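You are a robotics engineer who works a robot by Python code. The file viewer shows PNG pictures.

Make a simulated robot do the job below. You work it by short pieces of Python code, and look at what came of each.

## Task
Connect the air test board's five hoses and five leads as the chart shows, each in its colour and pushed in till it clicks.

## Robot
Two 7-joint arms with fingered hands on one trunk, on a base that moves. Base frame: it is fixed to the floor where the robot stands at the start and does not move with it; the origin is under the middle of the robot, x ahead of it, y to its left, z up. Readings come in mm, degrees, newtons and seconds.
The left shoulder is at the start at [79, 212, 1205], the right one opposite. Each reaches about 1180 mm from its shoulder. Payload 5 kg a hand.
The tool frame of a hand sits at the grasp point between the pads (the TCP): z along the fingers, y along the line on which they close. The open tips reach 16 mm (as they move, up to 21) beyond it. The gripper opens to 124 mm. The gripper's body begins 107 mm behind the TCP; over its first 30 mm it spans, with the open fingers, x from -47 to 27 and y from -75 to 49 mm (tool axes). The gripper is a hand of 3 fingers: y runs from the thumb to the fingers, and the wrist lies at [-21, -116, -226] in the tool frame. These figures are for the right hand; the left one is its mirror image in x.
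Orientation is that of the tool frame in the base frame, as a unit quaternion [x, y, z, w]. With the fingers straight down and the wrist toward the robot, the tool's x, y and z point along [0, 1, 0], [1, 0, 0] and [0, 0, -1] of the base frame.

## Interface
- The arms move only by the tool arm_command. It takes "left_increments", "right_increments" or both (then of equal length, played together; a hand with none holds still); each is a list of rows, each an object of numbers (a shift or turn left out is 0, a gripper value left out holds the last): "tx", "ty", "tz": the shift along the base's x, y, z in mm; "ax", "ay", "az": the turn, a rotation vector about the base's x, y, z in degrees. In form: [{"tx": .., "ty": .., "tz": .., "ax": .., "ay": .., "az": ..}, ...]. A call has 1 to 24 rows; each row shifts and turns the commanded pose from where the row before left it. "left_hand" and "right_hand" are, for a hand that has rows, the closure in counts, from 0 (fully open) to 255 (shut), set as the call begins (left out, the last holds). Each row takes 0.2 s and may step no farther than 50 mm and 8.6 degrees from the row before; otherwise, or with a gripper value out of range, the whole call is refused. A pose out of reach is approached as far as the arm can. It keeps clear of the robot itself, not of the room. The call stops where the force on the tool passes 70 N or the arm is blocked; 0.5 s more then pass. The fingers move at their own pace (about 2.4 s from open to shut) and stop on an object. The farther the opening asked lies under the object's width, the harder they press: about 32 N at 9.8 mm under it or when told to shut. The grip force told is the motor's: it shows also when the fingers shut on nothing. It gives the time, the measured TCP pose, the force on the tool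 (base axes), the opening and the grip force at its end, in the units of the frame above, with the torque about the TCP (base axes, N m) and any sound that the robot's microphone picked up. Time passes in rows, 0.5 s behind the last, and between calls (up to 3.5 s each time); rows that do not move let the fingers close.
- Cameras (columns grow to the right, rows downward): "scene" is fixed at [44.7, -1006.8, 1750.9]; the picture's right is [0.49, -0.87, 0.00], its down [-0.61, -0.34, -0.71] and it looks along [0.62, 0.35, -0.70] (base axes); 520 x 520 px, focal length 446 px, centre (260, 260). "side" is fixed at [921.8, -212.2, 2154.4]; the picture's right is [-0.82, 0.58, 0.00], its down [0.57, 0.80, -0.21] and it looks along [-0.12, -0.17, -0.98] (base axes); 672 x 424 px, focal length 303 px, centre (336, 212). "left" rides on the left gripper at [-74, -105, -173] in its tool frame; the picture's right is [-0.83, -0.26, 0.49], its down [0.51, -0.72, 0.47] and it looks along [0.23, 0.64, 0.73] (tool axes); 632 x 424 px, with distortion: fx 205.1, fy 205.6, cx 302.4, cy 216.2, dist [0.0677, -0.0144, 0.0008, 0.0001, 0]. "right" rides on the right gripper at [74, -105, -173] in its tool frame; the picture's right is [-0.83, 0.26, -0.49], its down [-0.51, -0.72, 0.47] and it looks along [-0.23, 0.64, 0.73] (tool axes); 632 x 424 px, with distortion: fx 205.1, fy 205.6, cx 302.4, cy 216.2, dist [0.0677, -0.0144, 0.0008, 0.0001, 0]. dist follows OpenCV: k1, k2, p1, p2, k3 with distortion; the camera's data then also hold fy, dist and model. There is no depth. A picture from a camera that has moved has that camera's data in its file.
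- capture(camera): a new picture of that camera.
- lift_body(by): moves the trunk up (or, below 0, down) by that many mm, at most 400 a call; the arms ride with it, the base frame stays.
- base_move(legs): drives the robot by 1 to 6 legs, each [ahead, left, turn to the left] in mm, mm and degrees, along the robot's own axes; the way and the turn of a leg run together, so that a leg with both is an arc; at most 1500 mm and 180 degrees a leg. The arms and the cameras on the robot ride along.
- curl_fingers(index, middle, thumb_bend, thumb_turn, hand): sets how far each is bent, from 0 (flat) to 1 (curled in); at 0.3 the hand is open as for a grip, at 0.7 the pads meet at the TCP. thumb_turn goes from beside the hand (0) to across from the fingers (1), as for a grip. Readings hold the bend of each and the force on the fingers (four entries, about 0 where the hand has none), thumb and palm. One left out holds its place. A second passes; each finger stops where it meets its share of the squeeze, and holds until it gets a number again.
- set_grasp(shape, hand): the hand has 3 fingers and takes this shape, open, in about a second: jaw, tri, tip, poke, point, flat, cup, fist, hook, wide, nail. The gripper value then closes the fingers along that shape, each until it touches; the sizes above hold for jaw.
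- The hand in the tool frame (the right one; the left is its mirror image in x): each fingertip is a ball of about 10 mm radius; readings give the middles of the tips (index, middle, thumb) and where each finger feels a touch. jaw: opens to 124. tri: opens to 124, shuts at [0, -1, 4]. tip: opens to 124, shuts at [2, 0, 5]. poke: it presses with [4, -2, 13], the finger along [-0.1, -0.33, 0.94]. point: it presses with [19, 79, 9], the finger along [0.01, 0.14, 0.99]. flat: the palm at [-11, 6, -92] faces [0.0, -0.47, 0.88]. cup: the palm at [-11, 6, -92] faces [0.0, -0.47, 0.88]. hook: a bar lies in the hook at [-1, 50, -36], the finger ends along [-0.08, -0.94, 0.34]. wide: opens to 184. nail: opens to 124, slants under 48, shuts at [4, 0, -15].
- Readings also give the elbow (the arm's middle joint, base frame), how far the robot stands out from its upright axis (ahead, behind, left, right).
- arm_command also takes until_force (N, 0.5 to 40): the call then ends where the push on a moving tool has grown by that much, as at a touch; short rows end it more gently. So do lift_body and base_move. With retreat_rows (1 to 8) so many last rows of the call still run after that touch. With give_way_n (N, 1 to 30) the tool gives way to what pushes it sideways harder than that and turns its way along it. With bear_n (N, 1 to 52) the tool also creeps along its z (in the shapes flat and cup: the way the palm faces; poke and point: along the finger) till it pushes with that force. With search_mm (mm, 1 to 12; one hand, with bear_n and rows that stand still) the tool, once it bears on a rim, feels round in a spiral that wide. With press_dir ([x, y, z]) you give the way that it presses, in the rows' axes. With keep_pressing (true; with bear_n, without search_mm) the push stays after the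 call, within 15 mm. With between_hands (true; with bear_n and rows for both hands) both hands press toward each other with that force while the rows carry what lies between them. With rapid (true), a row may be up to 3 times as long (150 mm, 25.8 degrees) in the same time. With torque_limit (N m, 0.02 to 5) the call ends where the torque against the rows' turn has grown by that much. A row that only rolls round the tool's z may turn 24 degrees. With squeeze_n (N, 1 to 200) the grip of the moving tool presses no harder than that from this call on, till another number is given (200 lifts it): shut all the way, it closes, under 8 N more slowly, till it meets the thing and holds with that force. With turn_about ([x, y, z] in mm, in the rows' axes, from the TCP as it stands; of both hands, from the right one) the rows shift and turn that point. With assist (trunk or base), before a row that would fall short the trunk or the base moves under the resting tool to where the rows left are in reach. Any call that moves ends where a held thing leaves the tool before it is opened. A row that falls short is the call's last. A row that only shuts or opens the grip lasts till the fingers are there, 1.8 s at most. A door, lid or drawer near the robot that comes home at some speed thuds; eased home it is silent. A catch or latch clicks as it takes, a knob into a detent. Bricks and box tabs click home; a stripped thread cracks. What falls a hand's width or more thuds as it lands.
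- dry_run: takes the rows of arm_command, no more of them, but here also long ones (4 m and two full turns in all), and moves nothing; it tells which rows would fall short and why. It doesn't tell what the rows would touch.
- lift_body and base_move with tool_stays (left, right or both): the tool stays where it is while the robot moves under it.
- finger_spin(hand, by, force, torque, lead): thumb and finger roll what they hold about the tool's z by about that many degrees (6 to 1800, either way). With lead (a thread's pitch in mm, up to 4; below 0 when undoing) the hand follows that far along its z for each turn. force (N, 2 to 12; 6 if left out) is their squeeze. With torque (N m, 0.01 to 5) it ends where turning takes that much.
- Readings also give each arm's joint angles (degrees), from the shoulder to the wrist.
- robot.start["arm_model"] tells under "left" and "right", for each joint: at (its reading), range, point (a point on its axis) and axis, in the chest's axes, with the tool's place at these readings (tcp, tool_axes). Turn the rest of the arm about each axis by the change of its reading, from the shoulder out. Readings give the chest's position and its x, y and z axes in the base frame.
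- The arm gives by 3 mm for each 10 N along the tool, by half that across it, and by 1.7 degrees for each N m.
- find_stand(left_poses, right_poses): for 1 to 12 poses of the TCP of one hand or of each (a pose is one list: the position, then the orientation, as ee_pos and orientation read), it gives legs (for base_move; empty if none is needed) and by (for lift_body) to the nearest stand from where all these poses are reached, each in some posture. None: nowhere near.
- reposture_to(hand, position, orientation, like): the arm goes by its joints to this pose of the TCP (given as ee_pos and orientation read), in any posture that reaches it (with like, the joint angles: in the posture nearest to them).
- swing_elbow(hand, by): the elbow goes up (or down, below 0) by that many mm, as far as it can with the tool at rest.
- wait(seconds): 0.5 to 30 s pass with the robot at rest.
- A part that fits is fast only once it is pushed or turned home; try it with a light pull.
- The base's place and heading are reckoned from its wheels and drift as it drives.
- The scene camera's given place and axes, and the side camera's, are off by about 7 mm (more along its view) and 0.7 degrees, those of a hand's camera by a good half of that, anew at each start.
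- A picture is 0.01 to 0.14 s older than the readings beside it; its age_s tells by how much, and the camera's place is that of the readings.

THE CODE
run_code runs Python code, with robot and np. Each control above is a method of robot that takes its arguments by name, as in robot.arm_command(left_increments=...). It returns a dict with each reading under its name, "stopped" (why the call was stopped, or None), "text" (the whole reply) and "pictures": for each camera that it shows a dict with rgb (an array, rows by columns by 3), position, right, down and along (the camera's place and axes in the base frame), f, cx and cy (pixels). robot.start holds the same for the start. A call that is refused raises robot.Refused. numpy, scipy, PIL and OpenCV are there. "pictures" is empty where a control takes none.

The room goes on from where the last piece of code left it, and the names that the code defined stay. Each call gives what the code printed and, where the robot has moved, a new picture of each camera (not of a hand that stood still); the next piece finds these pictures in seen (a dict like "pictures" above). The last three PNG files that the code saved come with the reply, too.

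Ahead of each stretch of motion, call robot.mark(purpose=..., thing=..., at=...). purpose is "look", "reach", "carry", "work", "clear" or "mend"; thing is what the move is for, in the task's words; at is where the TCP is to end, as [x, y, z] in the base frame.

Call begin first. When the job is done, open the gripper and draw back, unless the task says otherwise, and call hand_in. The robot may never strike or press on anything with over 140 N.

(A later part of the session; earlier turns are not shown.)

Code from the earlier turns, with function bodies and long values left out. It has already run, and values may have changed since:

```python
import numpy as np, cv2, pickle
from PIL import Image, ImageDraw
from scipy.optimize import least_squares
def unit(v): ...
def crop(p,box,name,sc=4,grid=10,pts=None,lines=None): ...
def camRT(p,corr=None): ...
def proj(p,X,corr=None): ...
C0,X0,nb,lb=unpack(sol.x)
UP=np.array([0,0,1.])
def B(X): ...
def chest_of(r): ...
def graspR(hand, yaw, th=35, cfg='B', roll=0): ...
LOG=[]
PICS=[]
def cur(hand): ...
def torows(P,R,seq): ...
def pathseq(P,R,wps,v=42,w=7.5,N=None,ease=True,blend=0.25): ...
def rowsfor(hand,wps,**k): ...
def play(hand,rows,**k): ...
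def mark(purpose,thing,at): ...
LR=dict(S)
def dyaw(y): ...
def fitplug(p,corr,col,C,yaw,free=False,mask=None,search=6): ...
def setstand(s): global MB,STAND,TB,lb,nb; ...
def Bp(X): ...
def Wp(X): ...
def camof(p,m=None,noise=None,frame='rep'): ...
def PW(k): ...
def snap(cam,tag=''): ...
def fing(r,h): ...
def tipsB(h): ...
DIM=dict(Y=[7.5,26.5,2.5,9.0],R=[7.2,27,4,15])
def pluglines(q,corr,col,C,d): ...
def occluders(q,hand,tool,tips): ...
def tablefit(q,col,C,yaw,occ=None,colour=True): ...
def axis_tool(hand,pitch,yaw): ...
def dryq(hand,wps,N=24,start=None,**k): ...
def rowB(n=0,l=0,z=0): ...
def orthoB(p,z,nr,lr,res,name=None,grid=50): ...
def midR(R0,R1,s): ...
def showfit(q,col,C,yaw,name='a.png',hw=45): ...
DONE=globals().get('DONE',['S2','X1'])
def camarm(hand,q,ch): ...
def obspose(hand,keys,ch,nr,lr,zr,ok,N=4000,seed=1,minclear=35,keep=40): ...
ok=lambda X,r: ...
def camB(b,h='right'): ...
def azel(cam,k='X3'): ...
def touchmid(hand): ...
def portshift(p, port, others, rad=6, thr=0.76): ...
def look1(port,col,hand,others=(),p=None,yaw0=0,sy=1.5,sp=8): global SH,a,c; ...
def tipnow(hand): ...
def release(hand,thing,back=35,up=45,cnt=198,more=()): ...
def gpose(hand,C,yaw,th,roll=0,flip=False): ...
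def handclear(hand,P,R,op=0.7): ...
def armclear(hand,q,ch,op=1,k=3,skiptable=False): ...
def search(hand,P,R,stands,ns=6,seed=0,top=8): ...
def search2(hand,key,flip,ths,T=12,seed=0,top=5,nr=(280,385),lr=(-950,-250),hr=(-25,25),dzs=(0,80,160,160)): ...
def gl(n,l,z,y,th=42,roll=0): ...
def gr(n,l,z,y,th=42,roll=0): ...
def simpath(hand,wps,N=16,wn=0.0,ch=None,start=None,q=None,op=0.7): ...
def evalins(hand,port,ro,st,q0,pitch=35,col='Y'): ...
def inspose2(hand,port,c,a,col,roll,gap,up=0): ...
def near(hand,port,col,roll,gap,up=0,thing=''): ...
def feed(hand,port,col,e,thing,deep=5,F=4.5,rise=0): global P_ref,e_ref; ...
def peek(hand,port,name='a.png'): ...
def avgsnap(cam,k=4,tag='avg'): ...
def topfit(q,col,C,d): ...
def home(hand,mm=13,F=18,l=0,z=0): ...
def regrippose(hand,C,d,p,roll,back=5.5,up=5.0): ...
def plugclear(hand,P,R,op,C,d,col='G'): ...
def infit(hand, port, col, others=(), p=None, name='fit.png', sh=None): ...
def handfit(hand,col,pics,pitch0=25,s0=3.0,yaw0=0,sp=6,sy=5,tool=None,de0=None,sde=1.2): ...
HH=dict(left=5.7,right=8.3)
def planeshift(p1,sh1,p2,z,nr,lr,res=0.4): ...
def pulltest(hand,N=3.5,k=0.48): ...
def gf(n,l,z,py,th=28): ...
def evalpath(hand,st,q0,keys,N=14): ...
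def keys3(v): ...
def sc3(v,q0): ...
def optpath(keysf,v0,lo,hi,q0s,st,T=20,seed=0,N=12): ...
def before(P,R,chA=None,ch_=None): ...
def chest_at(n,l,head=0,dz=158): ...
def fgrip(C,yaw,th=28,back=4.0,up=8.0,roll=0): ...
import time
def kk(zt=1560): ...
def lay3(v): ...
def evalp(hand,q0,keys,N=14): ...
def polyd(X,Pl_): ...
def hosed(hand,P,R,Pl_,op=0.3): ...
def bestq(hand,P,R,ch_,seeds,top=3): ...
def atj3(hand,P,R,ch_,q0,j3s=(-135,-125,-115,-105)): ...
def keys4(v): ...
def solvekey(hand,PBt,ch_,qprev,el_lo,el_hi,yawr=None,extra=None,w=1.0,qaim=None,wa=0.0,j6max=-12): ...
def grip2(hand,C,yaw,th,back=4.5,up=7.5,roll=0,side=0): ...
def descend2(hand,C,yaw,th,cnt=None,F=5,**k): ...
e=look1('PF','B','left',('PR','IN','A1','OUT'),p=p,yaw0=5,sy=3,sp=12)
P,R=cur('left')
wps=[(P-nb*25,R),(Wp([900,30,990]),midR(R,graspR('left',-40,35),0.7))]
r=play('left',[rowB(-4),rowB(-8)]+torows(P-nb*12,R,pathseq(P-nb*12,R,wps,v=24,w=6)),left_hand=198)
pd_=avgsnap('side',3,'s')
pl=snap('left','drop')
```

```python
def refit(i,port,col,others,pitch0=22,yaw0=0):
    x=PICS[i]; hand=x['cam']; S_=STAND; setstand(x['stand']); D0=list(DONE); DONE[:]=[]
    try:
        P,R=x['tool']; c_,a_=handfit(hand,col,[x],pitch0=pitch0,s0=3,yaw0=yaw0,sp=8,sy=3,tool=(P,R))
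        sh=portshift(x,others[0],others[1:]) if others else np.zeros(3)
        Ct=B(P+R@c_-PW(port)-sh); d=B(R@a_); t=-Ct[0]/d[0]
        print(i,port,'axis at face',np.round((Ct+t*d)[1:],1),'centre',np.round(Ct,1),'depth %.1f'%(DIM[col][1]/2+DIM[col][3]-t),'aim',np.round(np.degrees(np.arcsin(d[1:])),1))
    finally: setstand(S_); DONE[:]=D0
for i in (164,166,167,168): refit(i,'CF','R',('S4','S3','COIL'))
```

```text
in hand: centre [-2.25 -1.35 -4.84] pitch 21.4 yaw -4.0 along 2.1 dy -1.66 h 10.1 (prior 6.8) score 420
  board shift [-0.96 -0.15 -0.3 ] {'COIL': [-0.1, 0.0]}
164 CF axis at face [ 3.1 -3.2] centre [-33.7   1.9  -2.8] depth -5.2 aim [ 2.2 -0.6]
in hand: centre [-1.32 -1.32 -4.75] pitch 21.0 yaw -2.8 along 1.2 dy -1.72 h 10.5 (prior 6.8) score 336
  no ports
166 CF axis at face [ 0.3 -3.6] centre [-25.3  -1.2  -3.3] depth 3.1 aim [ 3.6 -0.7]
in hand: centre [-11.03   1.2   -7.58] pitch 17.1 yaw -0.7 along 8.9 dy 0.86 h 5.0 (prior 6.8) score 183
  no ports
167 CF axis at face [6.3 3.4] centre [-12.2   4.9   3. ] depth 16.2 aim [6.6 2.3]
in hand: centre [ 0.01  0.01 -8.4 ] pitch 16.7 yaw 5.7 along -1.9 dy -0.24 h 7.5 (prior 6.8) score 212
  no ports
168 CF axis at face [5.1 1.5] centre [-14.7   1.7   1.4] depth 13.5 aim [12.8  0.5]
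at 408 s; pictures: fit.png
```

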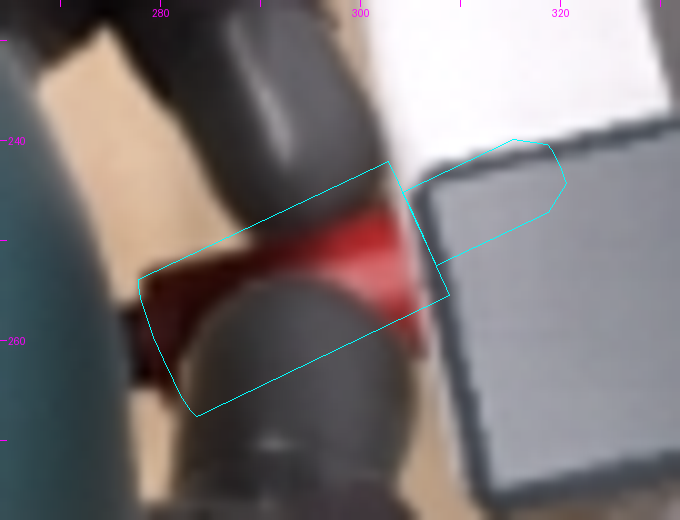

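```python
def refit(i,port,col,others,pitch0=22,yaw0=0):
    x=PICS[i]; hand=x['cam']; S_=STAND; setstand(x['stand']); D0=list(DONE); DONE[:]=[]; T0=LR[hand+'_fingertips']; LR[hand+'_fingertips']=x['tips']
    try:
        P,R=x['tool']; c_,a_=handfit(hand,col,[x],pitch0=pitch0,s0=3,yaw0=yaw0,sp=8,sy=3,tool=(P,R))
        sh=portshift(x,others[0],others[1:]) if others else np.zeros(3)
        Ct=B(P+R@c_-PW(port)-sh); d=B(R@a_); t=-Ct[0]/d[0]; tl=DIM[col][1]/2+DIM[col][3]
        print('>>',i,port,'tip',np.round(Ct+tl*d,1),'centre',np.round(Ct,1),'aim',np.round(np.degrees(np.arcsin(d[1:])),1),'TCP',np.round(B(P-PW(port)),1))
    finally: setstand(S_); DONE[:]=D0; LR[hand+'_fingertips']=T0
for i in (163,164,166): refit(i,'CF','R',('CF','S4','S3','COIL'))
for i in (95,96): refit(i,'X2','Y',('X3','X4','PF','A1'))
for i in (119,120,121,122,125): refit(i,'X3','G',('X4','X5','A2','CR'))
for i in (204,206,208,211): refit(i,'PF','B',('IN','A1'),17,4)
```

```text
in hand: centre [-3.45 -3.74 -8.93] pitch 22.4 yaw -5.7 along 1.3 dy -0.91 h 5.5 (prior 6.8) score 496
  board shift [-1.2 -0.8  0.5] {'CF': [-0.0, 0.0], 'S4': [-0.0, 0.0], 'S3': [-0.0, 0.0], 'COIL': [-0.1, -0.2]}
>> 163 CF tip [-28.1   0.7   4.9] centre [-56.3   0.1   0.5] aim [1.3 8.9] TCP [-56.1  -0.3  -9.2]
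in hand: centre [-3.16 -3.27 -7.65] pitch 21.1 yaw -3.5 along 1.4 dy -0.48 h 6.8 (prior 6.8) score 474
  board shift [-0.93 -0.15 -0.3 ] {'COIL': [-0.1, 0.1]}
>> 164 CF tip [-5.2  2.4  0.3] centre [-33.7   1.    0.6] aim [ 2.7 -0.5] TCP [-35.1   1.2  -8.6]
in hand: centre [-1.77 -2.29 -6.25] pitch 20.9 yaw -2.6 along -1.1 dy -0.79 h 9.5 (prior 6.8) score 367
  no ports
>> 166 CF tip [ 3.1  0.3 -1.8] centre [-25.3  -1.6  -1.5] aim [ 3.8 -0.6] TCP [-24.9  -1.6  -8.4]
in hand: centre [-4.73 -2.86 -4.61] pitch 29.7 yaw -4.4 along 4.8 dy -0.24 h 8.3 (prior 6.8) score 248
  board shift [-0.16 -0.26 -0.36] {'X3': [0.0, 0.0], 'X4': [-0.0, -0.0], 'PF': [-0.0, 0.0]}
>> 95 X2 tip [-25.   -2.    2.9] centre [-48.3  -0.    0.4] aim [-4.9  6. ] TCP [-49.6   2.6  -6.4]
in hand: centre [-4.21 -2.83 -5.61] pitch 29.8 yaw -4.0 along 4.4 dy -0.07 h 7.4 (prior 6.8) score 201
  board shift [ 0.04  1.15 -0.2 ] {'X3': [-0.0, -0.0], 'PF': [0.4, 0.1]}
>> 96 X2 tip [ 2.8 -1.6  2.2] centre [-20.5   0.2  -0.2] aim [-4.5  6. ] TCP [-20.6   4.2  -7.4]
in hand: centre [-5.35 -3.95 -5.83] pitch 18.3 yaw -0.3 along 3.6 dy -0.33 h 8.2 (prior 6.8) score 318
  board shift [-0.73  1.32  0.07] {'X4': [-0.0, -0.0], 'X5': [0.2, 0.3], 'CR': [-0.2, -0.2]}
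>> 119 X3 tip [-20.1  -1.    1.6] centre [-43.   -1.   -3.4] aim [ 0.1 12.2] TCP [-45.5   4.5 -10.9]
in hand: centre [-5.74 -3.92 -5.78] pitch 17.5 yaw 0.7 along 3.9 dy -0.37 h 8.2 (prior 6.8) score 256
  board shift [-0.44  0.18  0.16] {'X4': [-0.0, 0.1], 'CR': [0.1, -0.2]}
>> 120 X3 tip [-6.4  0.1  1.5] centre [-29.5  -0.3  -2.4] aim [1.1 9.5] TCP [-32.5   4.   -9.8]
in hand: centre [-4.08 -3.94 -6.03] pitch 21.2 yaw -4.0 along 1.9 dy -0.35 h 8.3 (prior 6.8) score 227
  board shift [-2.14  0.91  0.14] {'X4': [-0.0, -0.2], 'CR': [-0.0, 0.7]}
>> 121 X3 tip [-0.4 -1.6 -1.5] centre [-23.7  -0.2  -3.9] aim [-3.5  5.7] TCP [-26.8   4.9 -10.8]
in hand: centre [-3.9  -3.74 -6.04] pitch 25.0 yaw -1.9 along 2.3 dy -0.22 h 8.2 (prior 6.8) score 256
  board shift [-0.86  0.55  0.12] {'X4': [-0.0, -0.0], 'CR': [0.0, 0.1]}
>> 122 X3 tip [-1.5 -2.6  0.9] centre [-25.   -2.1   0.1] aim [-1.3  2. ] TCP [-26.6   2.4  -6.8]
in hand: centre [-3.02 -3.45 -5.87] pitch 30.0 yaw -3.8 along 3.8 dy -0.45 h 8.7 (prior 6.8) score 159
  board shift [-0.91  0.68  0.79] {'X4': [-0.1, 0.1], 'CR': [0.2, -0.2]}
>> 125 X3 tip [ 1.9 -1.  -0.5] centre [-21.5   0.2   0.8] aim [-3.1 -3.1] TCP [-22.5   4.6  -4.9]
in hand: centre [-2.85 -2.75 -6.36] pitch 16.0 yaw 5.4 along 0.2 dy -0.96 h 8.3 (prior 6.8) score 416
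  board shift [ 0.23 -0.15 -0.  ] {'IN': [-0.1, 0.1], 'A1': [0.4, -0.3]}
>> 204 PF tip [-29.5   2.2   0.8] centre [-57.9   0.8  -1.9] aim [2.8 5.4] TCP [-57.8   2.4  -9.2]
in hand: centre [-2.84 -2.61 -6.13] pitch 15.9 yaw 5.5 along 0.2 dy -0.83 h 8.5 (prior 6.8) score 372
  board shift [ 0.43 -0.53  0.39] {'IN': [0.0, -0.0], 'A1': [-0.1, 0.1]}
>> 206 PF tip [-6.4 -0.1  0.1] centre [-34.9   0.   -0.6] aim [-0.1  1.4] TCP [-35.1   1.2  -7.2]
in hand: centre [-2.39 -2.57 -6.44] pitch 16.5 yaw 4.8 along -0.0 dy -0.77 h 7.9 (prior 6.8) score 356
  board shift [ 0.94 -0.05 -0.41] {'IN': [0.0, -0.0], 'A1': [-0.1, 0.0]}
>> 208 PF tip [ 0.2  0.2 -1.1] centre [-28.3   0.7  -1.5] aim [-1.   0.9] TCP [-27.4   2.2  -9.1]
in hand: centre [-2.16 -2.28 -7.14] pitch 17.3 yaw 3.5 along -0.3 dy -0.46 h 7.3 (prior 6.8) score 364
  board shift [2.59 0.06 0.27] {'IN': [0.0, -0.0], 'A1': [-0.1, 0.1]}
>> 211 PF tip [ 0.5  0.2 -0.2] centre [-28.    1.4  -0.3] aim [-2.5  0.2] TCP [-25.1   2.7  -7.7]
at 408 s; pictures: fit.png
```

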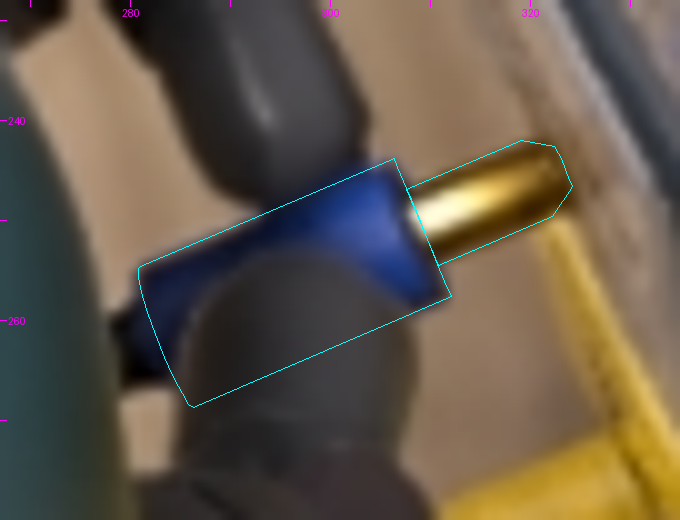

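```python
def circ(q,C,d,r,n=40):
    u=unit(np.cross(d,[0.3,0.5,0.8])); v=np.cross(d,u); t=np.linspace(0,2*np.pi,n); return proj(q,C+r*(np.cos(t)[:,None]*u+np.sin(t)[:,None]*v))
def gam(x,g=0.6):
    y=dict(x); y['rgb']=(255*(x['rgb']/255.)**g).astype(np.uint8); return y
mids=[i for i,x in enumerate(PICS) if x.get('tag')=='mid' and x['cam']=='left']; print(mids)
T0=LR['left_fingertips']; rowsI=[]
for i in (mids[-1],204):
    x=PICS[i]; LR['left_fingertips']=x['tips']; P,R=x['tool']; q=camof(x); ims=[np.array(crop(gam(q),(274,234,330,274),None,9,grid=1000))]
    for p0_,y0_ in ((16,5.3),(3,-1.5)):
        c_,a_=handfit('left','B',[x],pitch0=p0_,s0=1,yaw0=y0_,sp=4 if p0_<10 else 1,sy=0.5,tool=(P,R)); C=P+R@c_; d=R@a_
        ims.append(np.array(crop(gam(q),(274,234,330,274),None,9,grid=1000,lines=[circ(q,C+13.5*d,d,7.2),circ(q,C-13.5*d,d,7.2),circ(q,C+13.5*d,d,4),circ(q,C+28.5*d,d,2)])))
    rowsI.append(np.hstack(ims))
LR['left_fingertips']=T0; Image.fromarray(np.vstack(rowsI)).save('a.png')
```

```text
[203]
in hand: centre [-2.5  -2.98 -6.23] pitch 16.1 yaw 5.3 along 0.1 dy -0.79 h 8.8 (prior 6.8) score 496
in hand: centre [-2.28 -2.9  -6.17] pitch 4.7 yaw -1.3 along -1.9 dy -0.74 h 8.7 (prior 6.8) score 449
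in hand: centre [-2.17 -1.35 -9.05] pitch 16.3 yaw 5.5 along -1.2 dy 0.57 h 5.9 (prior 6.8) score 165
in hand: centre [-2.86 -2.62 -6.5 ] pitch 5.9 yaw -1.2 along -1.3 dy -0.85 h 8.1 (prior 6.8) score 377
at 408 s; pictures: fit.png, a.png
```

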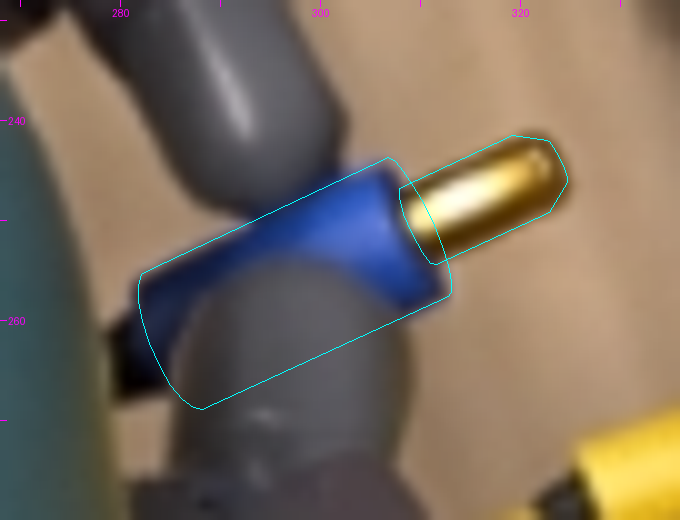

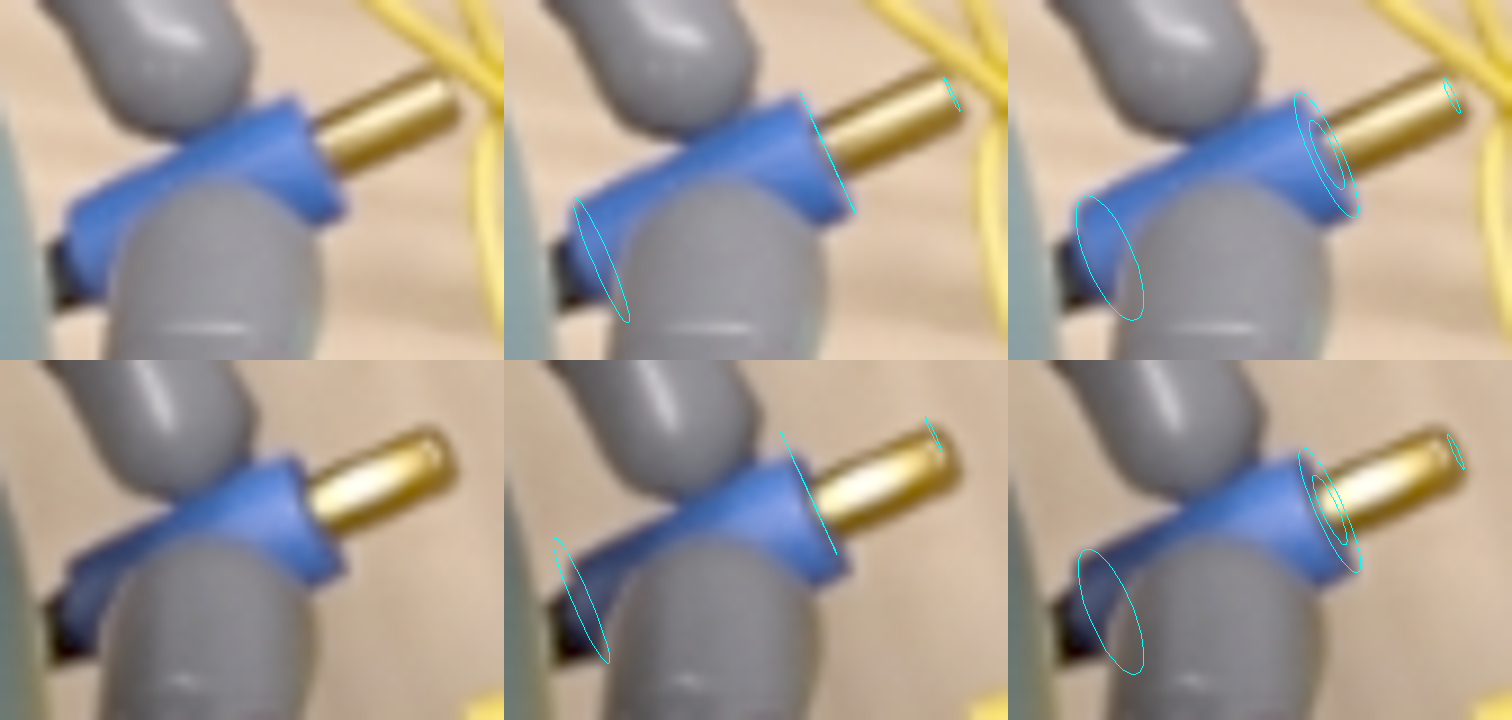

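```python
from scipy.special import ndtr
def hsd(uv,G):
    h=cv2.convexHull(uv.astype(np.float32))[:,0].astype(float); e=np.roll(h,-1,0)-h; L=np.hypot(e[:,0],e[:,1]); k=L>1e-6; h,e,L=h[k],e[k],L[k]
    n=np.c_[e[:,1],-e[:,0]]/L[:,None]; m=h.mean(0); n*=np.sign(((h-m)*n).sum(1))[:,None]
    return (G@n.T-(h*n).sum(1)).max(1)
TC=np.linspace(0,2*np.pi,28,endpoint=False)
def rings(q,C,d,prof):
    u=unit(np.cross(d,[0.3,0.5,0.8])); v=np.cross(d,u); o=np.cos(TC)[:,None]*u+np.sin(TC)[:,None]*v
    return proj(q,np.vstack([C+s*d+r*o for s,r in prof]))
PSF=[0.62,0.25,1.5]
def soft(sd): return (1+PSF[1])*ndtr(-sd/PSF[0])-PSF[1]*ndtr(-sd/PSF[2])
def rmodel(q,C,d,dim,G):
    r,L,rp,Lp=dim; cam=camRT(q)[1]; h=L/2
    mb=soft(hsd(rings(q,C,d,[(-h,r),(h,r)]),G)); mp=soft(hsd(rings(q,C,d,[(h,rp),(h+Lp-0.55*rp,rp),(h+Lp-0.2*rp,0.8*rp),(h+Lp,0.4*rp)]),G)); mt=soft(hsd(rings(q,C,d,[(-h,4.8),(-h-9,3.2)]),G))
    fv=(cam-(C+h*d))@d>0; rv=(cam-(C-h*d))@d<0
    sf=hsd(rings(q,C,d,[(h,r)]),G); u0,u1=proj(q,np.array([C-h*d,C+h*d])); ax=unit(u1-u0); pr=np.array([-ax[1],ax[0]]); sc=np.linalg.norm(u1-u0)/2
    s=np.clip((G-(u0+u1)/2)@ax/sc,-1.3,2.6); w=q['f']*r/np.linalg.norm(C-cam); t=(G-(u0+u1)/2)@pr/w
    if fv:
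        # lateral surface = hull minus the face
        near=rings(q,C,d,[(h,r),(h+30,r)]); mf=mb*soft(hsd(near,G)); ml=mb-mf
        ml=ml*(1-mp*0); mf=np.maximum(mf-mp*soft(hsd(near,G)),-0.2)*1.0; mf=mf*(mb>-1); mf=(mb-ml)*(1-mp); mpin=mp
    else:
        ml=mb; mf=0*mb; mpin=mp*(1-mb)
    if rv: ml=ml*(1-mt); mtl=mt
    else: mtl=mt*(1-mb)
    bg=1-ml-mf-mpin-mtl; tb=np.clip(t,-1,1); tp=np.clip(t*r/rp,-1,1); sb=np.clip(s,-1.1,1.1); sp=np.clip(s-1.5,-0.7,0.7)
    A=[ml*x for x in (1,tb,tb**2,tb**3,tb**4,sb,sb**2,sb**3,sb*tb,sb*tb**2)]+[mf]+[mpin*x for x in (1,tp,tp**2,tp**3,tp**4,sp,sp**2,sp*tp**2)]+[mtl]+[bg*x for x in (1,s,t,s*s,t*t,s*t)]
    return np.array(A).T,ml+mf+mpin+mtl
def rfit(x,col,c0,pitch0,yaw0,sp=30,sy=30,h0=None,sh=1.2,sdy=0.6,name=None,verbose=True):
    hand=x['cam']; P,R=x['tool']; tips=x['tips']; sx=1 if hand=='right' else -1; mid=(np.array(tips[0])+np.array(tips[2]))/2; q=camof(x); dim=DIM[col]; h0=HH[hand] if h0 is None else h0
    a0=axis_tool(hand,pitch0,yaw0); C=P+R@c0; d=R@a0; hull=rings(q,C,d,[(-dim[1]/2-3,dim[0]),(dim[1]/2,dim[0])]); hp=rings(q,C,d,[(dim[1]/2,dim[2]),(dim[1]/2+dim[3],dim[2])])
    u=proj(q,C); gx,gy=np.meshgrid(np.arange(int(u[0])-32,int(u[0])+40),np.arange(int(u[1])-30,int(u[1])+30)); G=np.c_[gx.ravel(),gy.ravel()]+0.5
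    keep=np.minimum(hsd(hull,G),hsd(hp,G))<3.2; cam=camRT(q)[1]
    for j,(i_,rad) in enumerate(((0,10.2),(2,11.6))):
        T=P+R@np.array(tips[i_]); out=R@np.array([0,(1 if i_==0 else -1)*18,-6.]); v=unit(T-cam)
        keep&=hsd(np.vstack([rings(q,T,v,[(0,rad)]),rings(q,T+out,v,[(0,rad+1)])]),G)>1.2
    G=G[keep]; Y=x['rgb'][(G[:,1]-0.5).astype(int),(G[:,0]-0.5).astype(int)].astype(float); Y=Y@np.array([[0.3,0.5,0.35],[0.59,0,0.0],[0.11,-0.5,0.0]])[:,:2]*[1,0.6]
    def geo(z): return c0+z[:3],axis_tool(hand,pitch0+3*z[3],yaw0+3*z[4])
    wt=np.ones(len(G))
    def res(z,full=False):
        c_,a_=geo(z); A,m=rmodel(q,P+R@c_,R@a_,dim,G); Aw=A*wt[:,None]; co=np.linalg.solve(Aw.T@Aw+0.02*np.eye(A.shape[1]),Aw.T@(Y*wt[:,None])); r_=(A@co-Y)
        e=unit(np.array([-sx*a_[2],0,sx*a_[0]])); v=c_-mid; v=v-a_*(v@a_)
        if full: return r_,v@e,v[1],(c_-mid)@a_
        return np.r_[(r_*wt[:,None]).ravel()/SIG[0],(v@e-h0)/sh,v[1]/sdy,3*z[3]/sp,3*z[4]/sy]
    z=np.zeros(5); SIG=[18.]
    for it in range(3):
        def jac(z_):
            return np.array([(res(z_+np.eye(5)[k]*0.15)-res(z_-np.eye(5)[k]*0.15))/0.3 for k in range(5)]).T
        o=least_squares(res,z,jac=jac,max_nfev=10); z=o.x; r_,h_,dy,al=res(z,True); e_=np.linalg.norm(r_,axis=1); s_=np.median(e_); wt=1/np.sqrt(1+(e_/(2.2*s_))**2); SIG[0]=max(8,2.2*s_)
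    c_,a_=geo(z); cov=np.linalg.inv(o.jac.T@o.jac); sd=np.sqrt(np.diag(cov))
    if verbose: print('rfit centre',np.round(c_,1),'pitch %.1f±%.1f yaw %.1f±%.1f along %.1f h %.1f dy %.1f med %.1f cost %.0f'%(pitch0+3*z[3],3*sd[3],yaw0+3*z[4],3*sd[4],al,h_,dy,s_,o.cost))
    if name:
        C=P+R@c_; d=R@a_; crop(gam(q),(int(u[0])-24,int(u[1])-22,int(u[0])+34,int(u[1])+18),name,12,lines=pluglines(q,None,col,C,d)+[circ(q,C+dim[1]/2*d,d,dim[0])])
    return c_,a_
sh_=[i for i,x in enumerate(PICS) if x.get('tag')=='shut']; print([(i,PICS[i]['cam']) for i in sh_])
t0=time.time()
for p0_,y0_ in ((16,5.3),(5,-1.3)):
    for i in (203,204,206): rfit(PICS[i],'B',np.array([-2.6,-2.8,-6.3]),p0_,y0_,h0=8,name='a.png')
print('shut (41.5)'); rfit(PICS[202],'B',np.array([-3.35,-2.26,-5.5]),41,-2,h0=8); print(PICS[202]['tag'])
print('CF'); rfit(PICS[163],'R',np.array([-3.45,-3.7,-8.9]),22,-5); rfit(PICS[164],'R',np.array([-3.2,-3.3,-7.6]),21,-3.5)
print('X2'); rfit(PICS[95],'Y',np.array([-4.7,-2.9,-4.6]),30,-4)
print('X3'); rfit(PICS[119],'G',np.array([-5.3,-3.9,-5.8]),18,0); rfit(PICS[120],'G',np.array([-5.7,-3.9,-5.8]),18,0,name='b.png'); print(time.time()-t0)
```

```text
[(66, 'right'), (94, 'left'), (103, 'left'), (132, 'left'), (149, 'left'), (162, 'left'), (183, 'right'), (201, 'left')]
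rfit centre [-2.8 -3.4 -6.5] pitch 10.3±1.1 yaw 1.5±0.7 along -0.6 h 8.4 dy -1.2 med 7.9 cost 75
rfit centre [-2.2 -2.6 -6. ] pitch 10.5±0.8 yaw 0.9±0.5 along -1.2 h 8.7 dy -0.7 med 6.2 cost 73
rfit centre [-2.9 -2.8 -7. ] pitch 8.8±1.0 yaw 1.1±0.6 along -1.0 h 7.6 dy -1.0 med 6.8 cost 71
rfit centre [-2.8 -3.5 -6.6] pitch 10.7±1.2 yaw 1.5±0.7 along -0.6 h 8.4 dy -1.3 med 7.9 cost 76
rfit centre [-2.2 -2.6 -6. ] pitch 10.6±0.9 yaw 1.0±0.5 along -1.2 h 8.7 dy -0.8 med 6.5 cost 72
rfit centre [-2.8 -2.8 -7.1] pitch 9.2±1.0 yaw 1.2±0.6 along -0.9 h 7.6 dy -1.0 med 7.0 cost 70
shut (41.5)
Traceback (most recent call last):
  File "code225", line 59, in <module>
    print('shut (41.5)'); rfit(PICS[202],'B',np.array([-3.35,-2.26,-5.5]),41,-2,h0=8); print(PICS[202]['tag'])
                          ~~~~^^^^^^^^^^^^^^^^^^^^^^^^^^^^^^^^^^^^^^^^^^^^^^^^^^^^^^^
  File "code225", line 30, in rfit
    hand=x['cam']; P,R=x['tool']; tips=x['tips']; sx=1 if hand=='right' else -1; mid=(np.array(tips[0])+np.array(tips[2]))/2; q=camof(x); dim=DIM[col]; h0=HH[hand] if h0 is None else h0
                       ~^^^^^^^^
KeyError: 'tool'
at 408 s; pictures: a.png
```

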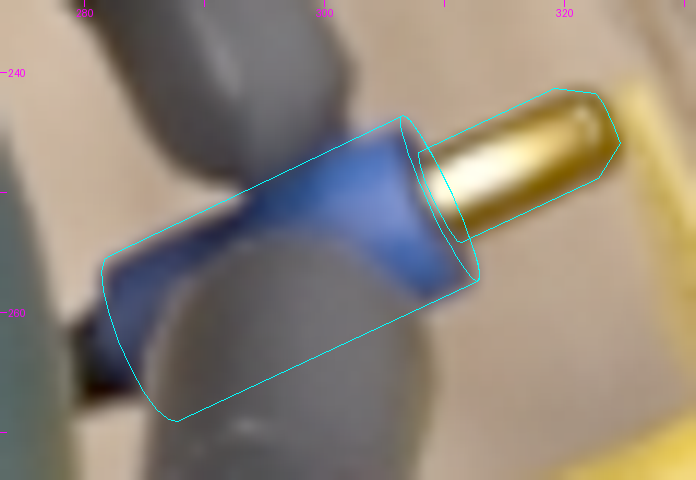

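```python
def truepitch(x):
    P,R=x['tool']; sx=1 if x['cam']=='right' else -1; up=R.T@UP; return np.degrees(np.arctan2(sx*up[0],-up[2]))
for i,col in ((201,'B'),(162,'R'),(149,'R'),(103,'G'),(94,'Y'),(66,'Y')):
    x=PICS[i]; tp=truepitch(x); S_=STAND; setstand(x['stand']); T0=LR[x['cam']+'_fingertips']; LR[x['cam']+'_fingertips']=x['tips']
    print(i,x['cam'],col,'true pitch %.1f'%tp); c_,a_=handfit(x['cam'],col,[x],pitch0=tp,s0=3,sp=0.7,tool=x['tool']); LR[x['cam']+'_fingertips']=T0
    sx=1 if x['cam']=='right' else -1
    c2,a2=rfit(x,col,c_,tp,0 if 0 else np.degrees(np.arcsin(a_[1])),h0=8); print('    centre z %.1f'%((x['tool'][0]+x['tool'][1]@c2)[2])); setstand(S_)
print('CF'); rfit(PICS[163],'R',np.array([-3.45,-3.7,-8.9]),22,-5); rfit(PICS[164],'R',np.array([-3.2,-3.3,-7.6]),21,-3.5)
print('X2'); rfit(PICS[95],'Y',np.array([-4.7,-2.9,-4.6]),30,-4)
print('X3'); rfit(PICS[119],'G',np.array([-5.3,-3.9,-5.8]),18,0); rfit(PICS[120],'G',np.array([-5.7,-3.9,-5.8]),18,0,name='b.png')
print(axis_tool('left',0,5),axis_tool('right',0,5))
```

```text
201 left B true pitch 42.0
in hand: centre [-3.41 -2.26 -5.53] pitch 41.8 yaw -1.9 along 4.4 dy -0.46 h 8.2 (prior 6.8) score 319
rfit centre [-2.8 -2.2 -6.4] pitch 37.9±1.0 yaw -4.5±0.7 along 2.9 h 8.2 dy -0.3 med 9.5 cost 69
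    centre z 828.3
162 left R true pitch 43.6
in hand: centre [-2.29 -3.59 -7.78] pitch 43.4 yaw -4.9 along 3.0 dy -0.08 h 6.9 (prior 6.8) score 289
rfit centre [-1.8 -3.4 -6.9] pitch 42.4±0.8 yaw -5.2±0.6 along 3.1 h 8.0 dy 0.1 med 7.7 cost 80
    centre z 831.2
149 left R true pitch 41.7
in hand: centre [-8.48 -4.53 -5.25] pitch 41.5 yaw -7.9 along 10.2 dy 0.32 h 4.9 (prior 6.8) score 306
rfit centre [-7.8 -5.2 -6.5] pitch 34.2±0.9 yaw -13.2±0.6 along 8.3 h 5.5 dy 0.1 med 7.9 cost 78
    centre z 828.7
103 left G true pitch 42.3
in hand: centre [-4.25 -4.04 -5.9 ] pitch 42.5 yaw -2.9 along 5.7 dy -0.10 h 7.4 (prior 6.8) score 190
rfit centre [-3.7 -3.7 -4.3] pitch 46.0±0.7 yaw -0.3±0.5 along 6.9 h 8.5 dy -0.0 med 5.0 cost 67
    centre z 827.3
94 left Y true pitch 42.0
in hand: centre [-3.79 -3.25 -5.2 ] pitch 42.0 yaw 0.8 along 6.3 dy -0.29 h 7.7 (prior 6.8) score 237
rfit centre [-3.5 -2.4 -4.2] pitch 42.2±0.9 yaw 0.8±0.6 along 6.9 h 8.7 dy 0.6 med 7.1 cost 66
    centre z 827.5
66 right Y true pitch 23.2
in hand: centre [ 4.08 -4.15 -5.59] pitch 23.2 yaw -9.2 along 4.3 dy -0.06 h 8.6 (prior 8.3) score 233
rfit centre [ 3.1 -3.2 -4.4] pitch 37.7±1.1 yaw -1.6±0.7 along 6.2 h 8.8 dy 0.4 med 8.1 cost 68
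    centre z 830.9
CF
rfit centre [-6.2 -3.7 -7.9] pitch 17.0±1.5 yaw -9.1±0.9 along 3.9 h 5.8 dy -0.4 med 9.6 cost 77
rfit centre [-6.4 -3.6 -8.2] pitch 15.7±1.7 yaw -8.2±1.0 along 3.8 h 5.5 dy -0.3 med 9.9 cost 76
X2
rfit centre [-5.1 -2.5 -8. ] pitch 23.3±2.7 yaw -11.5±1.6 along 2.8 h 5.5 dy 0.3 med 10.6 cost 60
X3
rfit centre [-5.6 -3.7 -8.7] pitch 16.8±2.0 yaw -4.5±1.2 along 2.8 h 5.4 dy 0.2 med 12.0 cost 66
rfit centre [-6.5 -3.7 -8.5] pitch 15.7±2.0 yaw -3.6±1.2 along 3.6 h 5.5 dy 0.1 med 10.9 cost 63
[-1.    0.09  0.  ] [1.   0.09 0.  ]
at 408 s; pictures: fit.png, b.png
```

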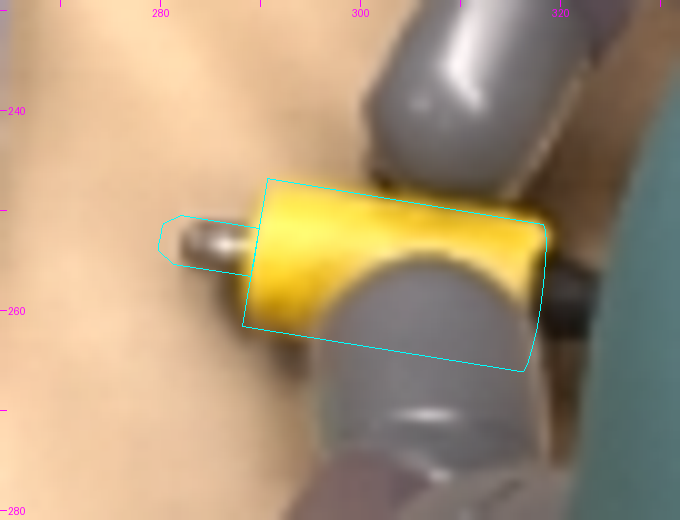

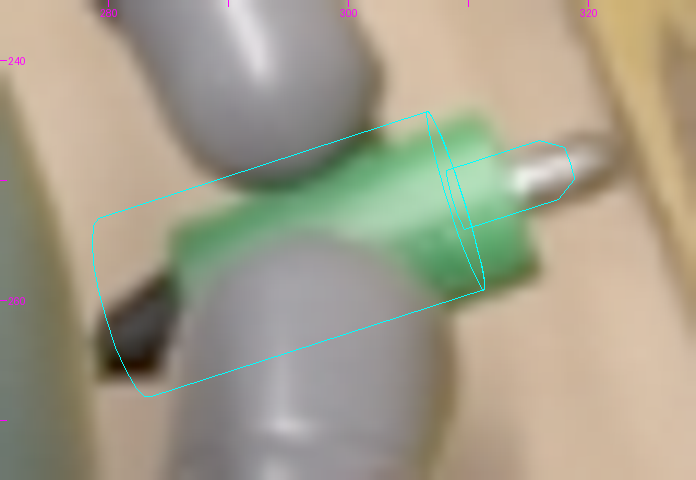

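```python
def rtest(i,port,col,c0,p0_,y0_,others,**k):
    x=PICS[i]; S_=STAND; setstand(x['stand']); D0=list(DONE); DONE[:]=[]
    try:
        P,R=x['tool']; c_,a_=rfit(x,col,np.array(c0,float),p0_,y0_,h0=8,**k)
        import io,contextlib
        with contextlib.redirect_stdout(io.StringIO()): sh=portshift(x,others[0],others[1:])
        Ct=B(P+R@c_-PW(port)-sh); d=B(R@a_); print('   >>',i,port,'tip',np.round(Ct+(DIM[col][1]/2+DIM[col][3])*d,1),'aim',np.round(np.degrees(np.arcsin(d[1:])),1))
    finally: setstand(S_); DONE[:]=D0
rtest(163,'CF','R',[-3.45,-3.7,-8.9],22,-5,('CF','S4','S3')); rtest(164,'CF','R',[-3.2,-3.3,-7.6],21,-3.5,('COIL',)); rtest(166,'CF','R',[-1.8,-2.3,-6.3],21,-3,('COIL',),name='a.png')
rtest(95,'X2','Y',[-4.7,-2.9,-4.6],30,-4,('X3','X4','PF')); rtest(96,'X2','Y',[-4.2,-2.9,-5.6],30,-4,('X3','X4','PF'))
for i in (119,120): rtest(i,'X3','G',[-5.5,-3.9,-5.8],18,0,('X4','X5','CR'),name='b.png')
rtest(121,'X3','G',[-4,-3.9,-6],21,-4,('X4','X5','CR')); rtest(122,'X3','G',[-4,-3.7,-6],25,-2,('X4','X5','CR'))
rtest(206,'PF','B',[-2.8,-2.7,-6.4],10,1,('IN','A1')); rtest(208,'PF','B',[-2.4,-2.6,-6.4],10,1,('IN','A1'))
```

```text
rfit centre [-3.4 -3.8 -9.2] pitch 17.2±1.1 yaw -8.1±0.6 along 0.9 h 5.3 dy -1.0 med 6.5 cost 79
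   >> 163 CF tip [-29.    0.3   8.3] aim [ 0.6 14.6]
rfit centre [-3.8 -3.9 -9.1] pitch 13.8±0.9 yaw -7.4±0.5 along 0.9 h 5.4 dy -1.1 med 5.2 cost 81
   >> 164 CF tip [-5.3  1.6  6.1] aim [1.4 7.7]
rfit centre [-1.8 -1.8 -5.9] pitch 20.7±0.4 yaw -2.3±0.3 along -1.0 h 9.8 dy -0.3 med 9.2 cost 78
   >> 166 CF tip [ 3.2  0.8 -2.3] aim [ 4.1 -0.6]
rfit centre [-4.2 -1.9 -3.5] pitch 37.4±0.6 yaw -0.6±0.4 along 6.1 h 8.8 dy 0.4 med 3.7 cost 57
   >> 95 X2 tip [-24.5   0.5  -1.5] aim [-1.1 -1.8]
rfit centre [-5.4 -2.7 -5.5] pitch 21.9±0.5 yaw -7.3±0.4 along 4.5 h 7.6 dy 0.3 med 7.5 cost 67
   >> 96 X2 tip [ 3.1 -2.8  6. ] aim [-7.8 13.7]
rfit centre [-4.5 -2.5 -3.5] pitch 17.7±0.8 yaw 0.8±0.5 along 3.4 h 10.7 dy 1.1 med 4.4 cost 71
   >> 119 X3 tip [-19.7   1.   -0.5] aim [ 1.2 12.8]
rfit centre [-6.7 -4.  -6.1] pitch 8.4±1.1 yaw -3.6±0.7 along 3.5 h 8.3 dy -0.2 med 6.3 cost 59
   >> 120 X3 tip [-6.5 -1.9  5.8] aim [-3.6 18.5]
rfit centre [-5.5 -3.7 -5.9] pitch 9.8±0.8 yaw -10.3±0.5 along 1.7 h 8.4 dy 0.1 med 7.3 cost 54
   >> 121 X3 tip [-0.2 -4.1  3.4] aim [-10.2  16.6]
rfit centre [-5.1 -3.2 -5.2] pitch 11.9±1.2 yaw -8.7±0.7 along 1.6 h 9.1 dy 0.5 med 7.4 cost 55
   >> 122 X3 tip [-1.1 -5.1  5.8] aim [-8.6 14.6]
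rfit centre [-2.8 -2.8 -7. ] pitch 8.9±1.0 yaw 1.1±0.6 along -1.0 h 7.6 dy -1.0 med 6.8 cost 71
   >> 206 PF tip [-7.  -1.8  4.7] aim [-3.5  8.9]
rfit centre [-2.2 -2.2 -6.3] pitch 9.7±1.1 yaw 0.9±0.7 along -1.1 h 8.0 dy -0.3 med 8.7 cost 68
   >> 208 PF tip [-0.2 -0.8  2.3] aim [-3.8  8.2]
at 408 s; pictures: a.png, b.png
```

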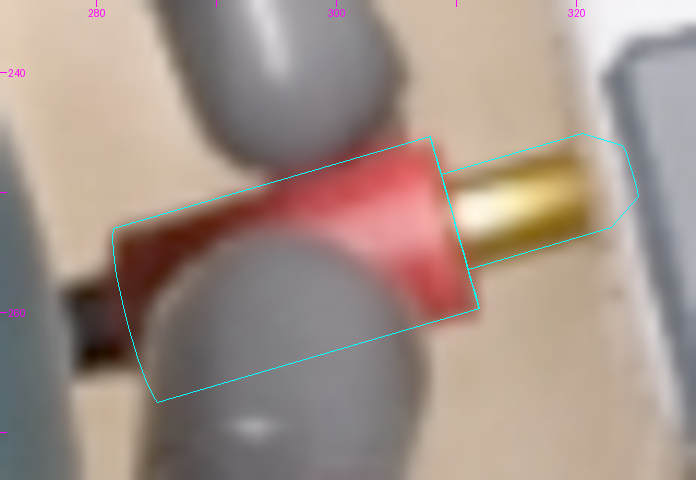

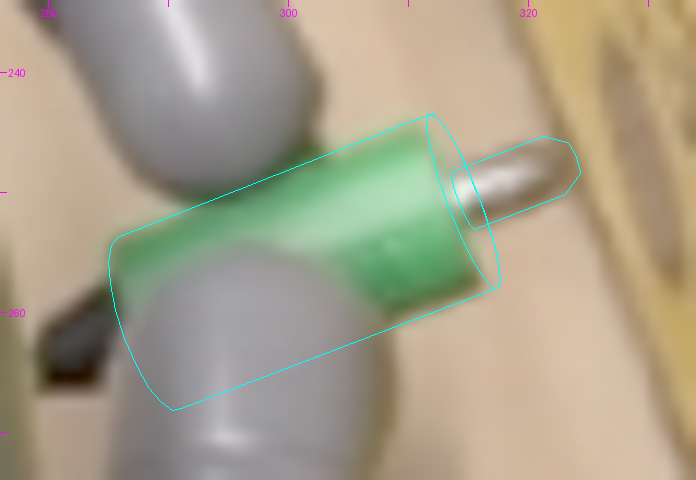

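```python
q=camof(pl); C,y_,s=fitplug(q,None,'B',Wp([904,-38,827.5]),-76,search=5); print(Bp(C),y_,s)
_mark=mark
def hover2(hand,col,C,yaw,th,via=(),thing='',cnt=None,purpose='reach',up=62,back=48,v=42,w=8):
    R_=graspR(hand,yaw,th); sx=1 if hand=='right' else -1; Ph=C+UP*up-dyaw(yaw)*back-R_@np.array([sx*1,-1.5,-7.])
    wps=list(via)+[(Ph,R_)]; Pg,Rg=grip2(hand,C,yaw,th,up=5)
    t=dryq(hand,wps+[(Pg,Rg)]); print(t); o=simpath(hand,wps+[(Pg,Rg)],N=12,op=0.3); print('  camarm',camarm(hand,o[-1][2],chest_of(LR)))
    if 'every' not in t: return None
    mark(purpose,thing,Pg)
    r=play(hand,rowsfor(hand,wps,v=v,w=w),**({hand+'_hand':cnt} if cnt else {}))
    p=snap(hand,'hover'); q=camof(p); oc=occluders(q,hand,cur(hand),LR[hand+'_fingertips'])
    C,y_,s=fitplug(q,None,col,C,yaw,search=10); C,y_,s=tablefit(q,col,C,y_,oc,colour=False); print('plug',Bp(C),round(y_,1),round(s)); showfit(q,col,C,y_); return C,y_
out=hover2('left','B',C,y_,42,thing='blue hose (dropped plug)',purpose='mend',up=66,back=40,v=30)
```

```text
[903.11 -37.87 827.5 ] -76.45851240996627 0.9577973450741638
every row is in reach
  worst ((42, 'table', 'palm'), array([906., -40., 819.]), array([ -0.,  42.,  -3., 100.,  74., -42.,  14.]), np.float64(0.0), array([ 314.,   79., 1016.]))
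  end ((42, 'table', 'palm'), array([906., -40., 819.]), array([ -0.,  42.,  -3., 100.,  74., -42.,  14.]), np.float64(0.0), array([ 314.,   79., 1016.])) max err 0.0
  camarm (-27, 104)
stopped: None | t 409.9
  left B [908.47  -5.86 887.2 ] F [-0.56 -0.21  0.9 ] open 27.4 grip 0.0 q [-1.8, 46.6, 2.9, 104.6, 76.9, -46.8, 17.2] el [ 314.  108. 1049.]
   ["left joints allow a turn about the tool's z of: [180.0, -150.0]"]
plug [903.49 -38.21 827.5 ] -80.6 276
at 410 s; pictures: scene, left, side, a.png
```

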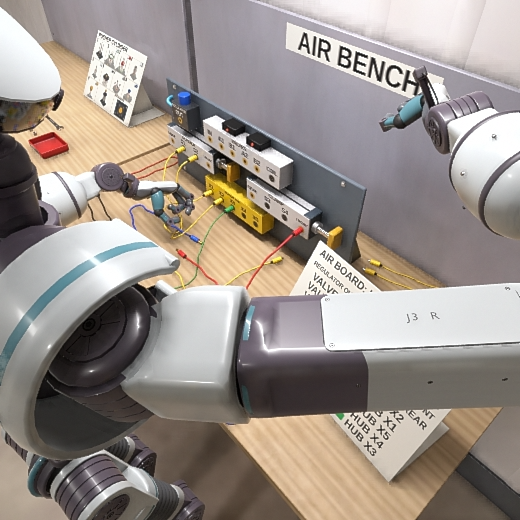

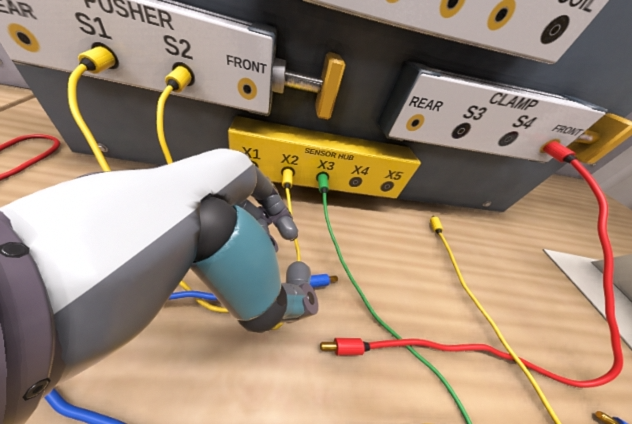

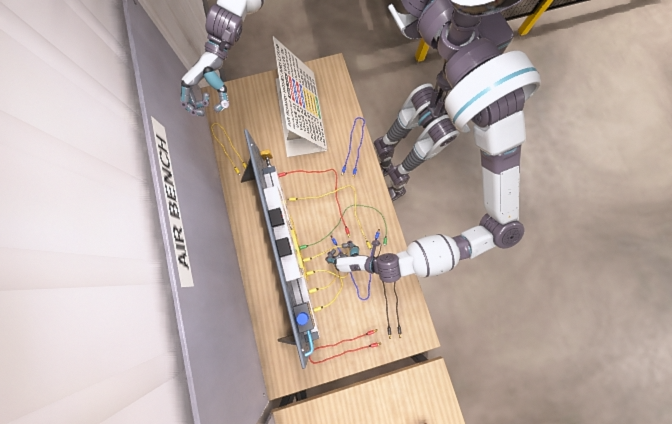

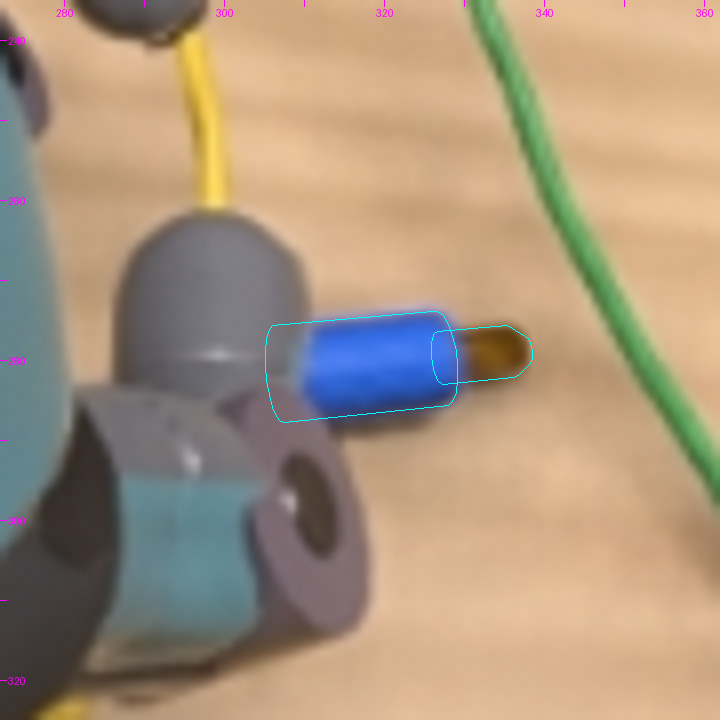

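```python
C,_=out; y_=-78
def descend3(hand,C,yaw,th,via=(8,16),cnt=None,F=4,**k):
    Pg,Rg=grip2(hand,C,yaw,th,**k); d=dyaw(yaw)
    rows=rowsfor(hand,[(Pg-via[0]*d+UP*via[1],Rg),(Pg,Rg)],v=12,w=4,blend=0.2)
    r=play(hand,rows,until_force=F,**({hand+'_hand':cnt} if cnt else {})); e=B(cur(hand)[0]-Pg); print('  off',e,'tips',tipsB(hand),'ff',r[hand+'_finger forces'])
    p=snap(hand,'pre'); q=camof(p); oc=occluders(q,hand,cur(hand),LR[hand+'_fingertips']); C2_,y2_,s=tablefit(q,COL,C,yaw,oc,colour=False); showfit(q,COL,C2_,y2_)
    t=np.array(tipsB(hand)); m=(t[0]+t[2])/2-Bp(C2_); dB=B(dyaw(y2_)); print('  plug',np.round(Bp(C2_),1),round(y2_,1),'balls: behind %.1f left %.1f up %.1f'%(-m@dB,m@np.cross([0,0,1.],dB),m[2])); return C2_,y2_
COL='B'; C,y_=descend3('left',C,y_,42,via=(0,34),back=5,up=5.3)
```

```text
stopped: stopped in row 9 (left hand): the force on the tool changed by as much as was asked; the commanded pose now lies on the row's line, as far along as the tool got | t 414.1
  left B [917.47 -41.45 821.3 ] F [2.22 0.93 2.3 ] open 27.8 grip 0.1 q [0.5, 41.8, -2.8, 99.8, 75.2, -43.5, 11.6] el [ 331.   76. 1017.]
   ["left joints allow a turn about the tool's z of: [170.0, -160.0]", "stopped in row 9 (left hand): the force on the tool changed by as much as was asked; the commanded pose now lies on the row's line, as far along as the tool got"]
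  off [-1.    0.93  2.38] tips [[926.8, -27.3, 834.2], [890.9, 7.9, 854.7], [878.5, -35.0, 834.5]] ff [0.0, 0.0, 0.0, 0.0, 0.1, 0.1]
  plug [903.7 -37.8 827.5] -77.2 balls: behind 6.7 left 0.5 up 6.9
at 414 s; pictures: scene, left, side, a.png
```

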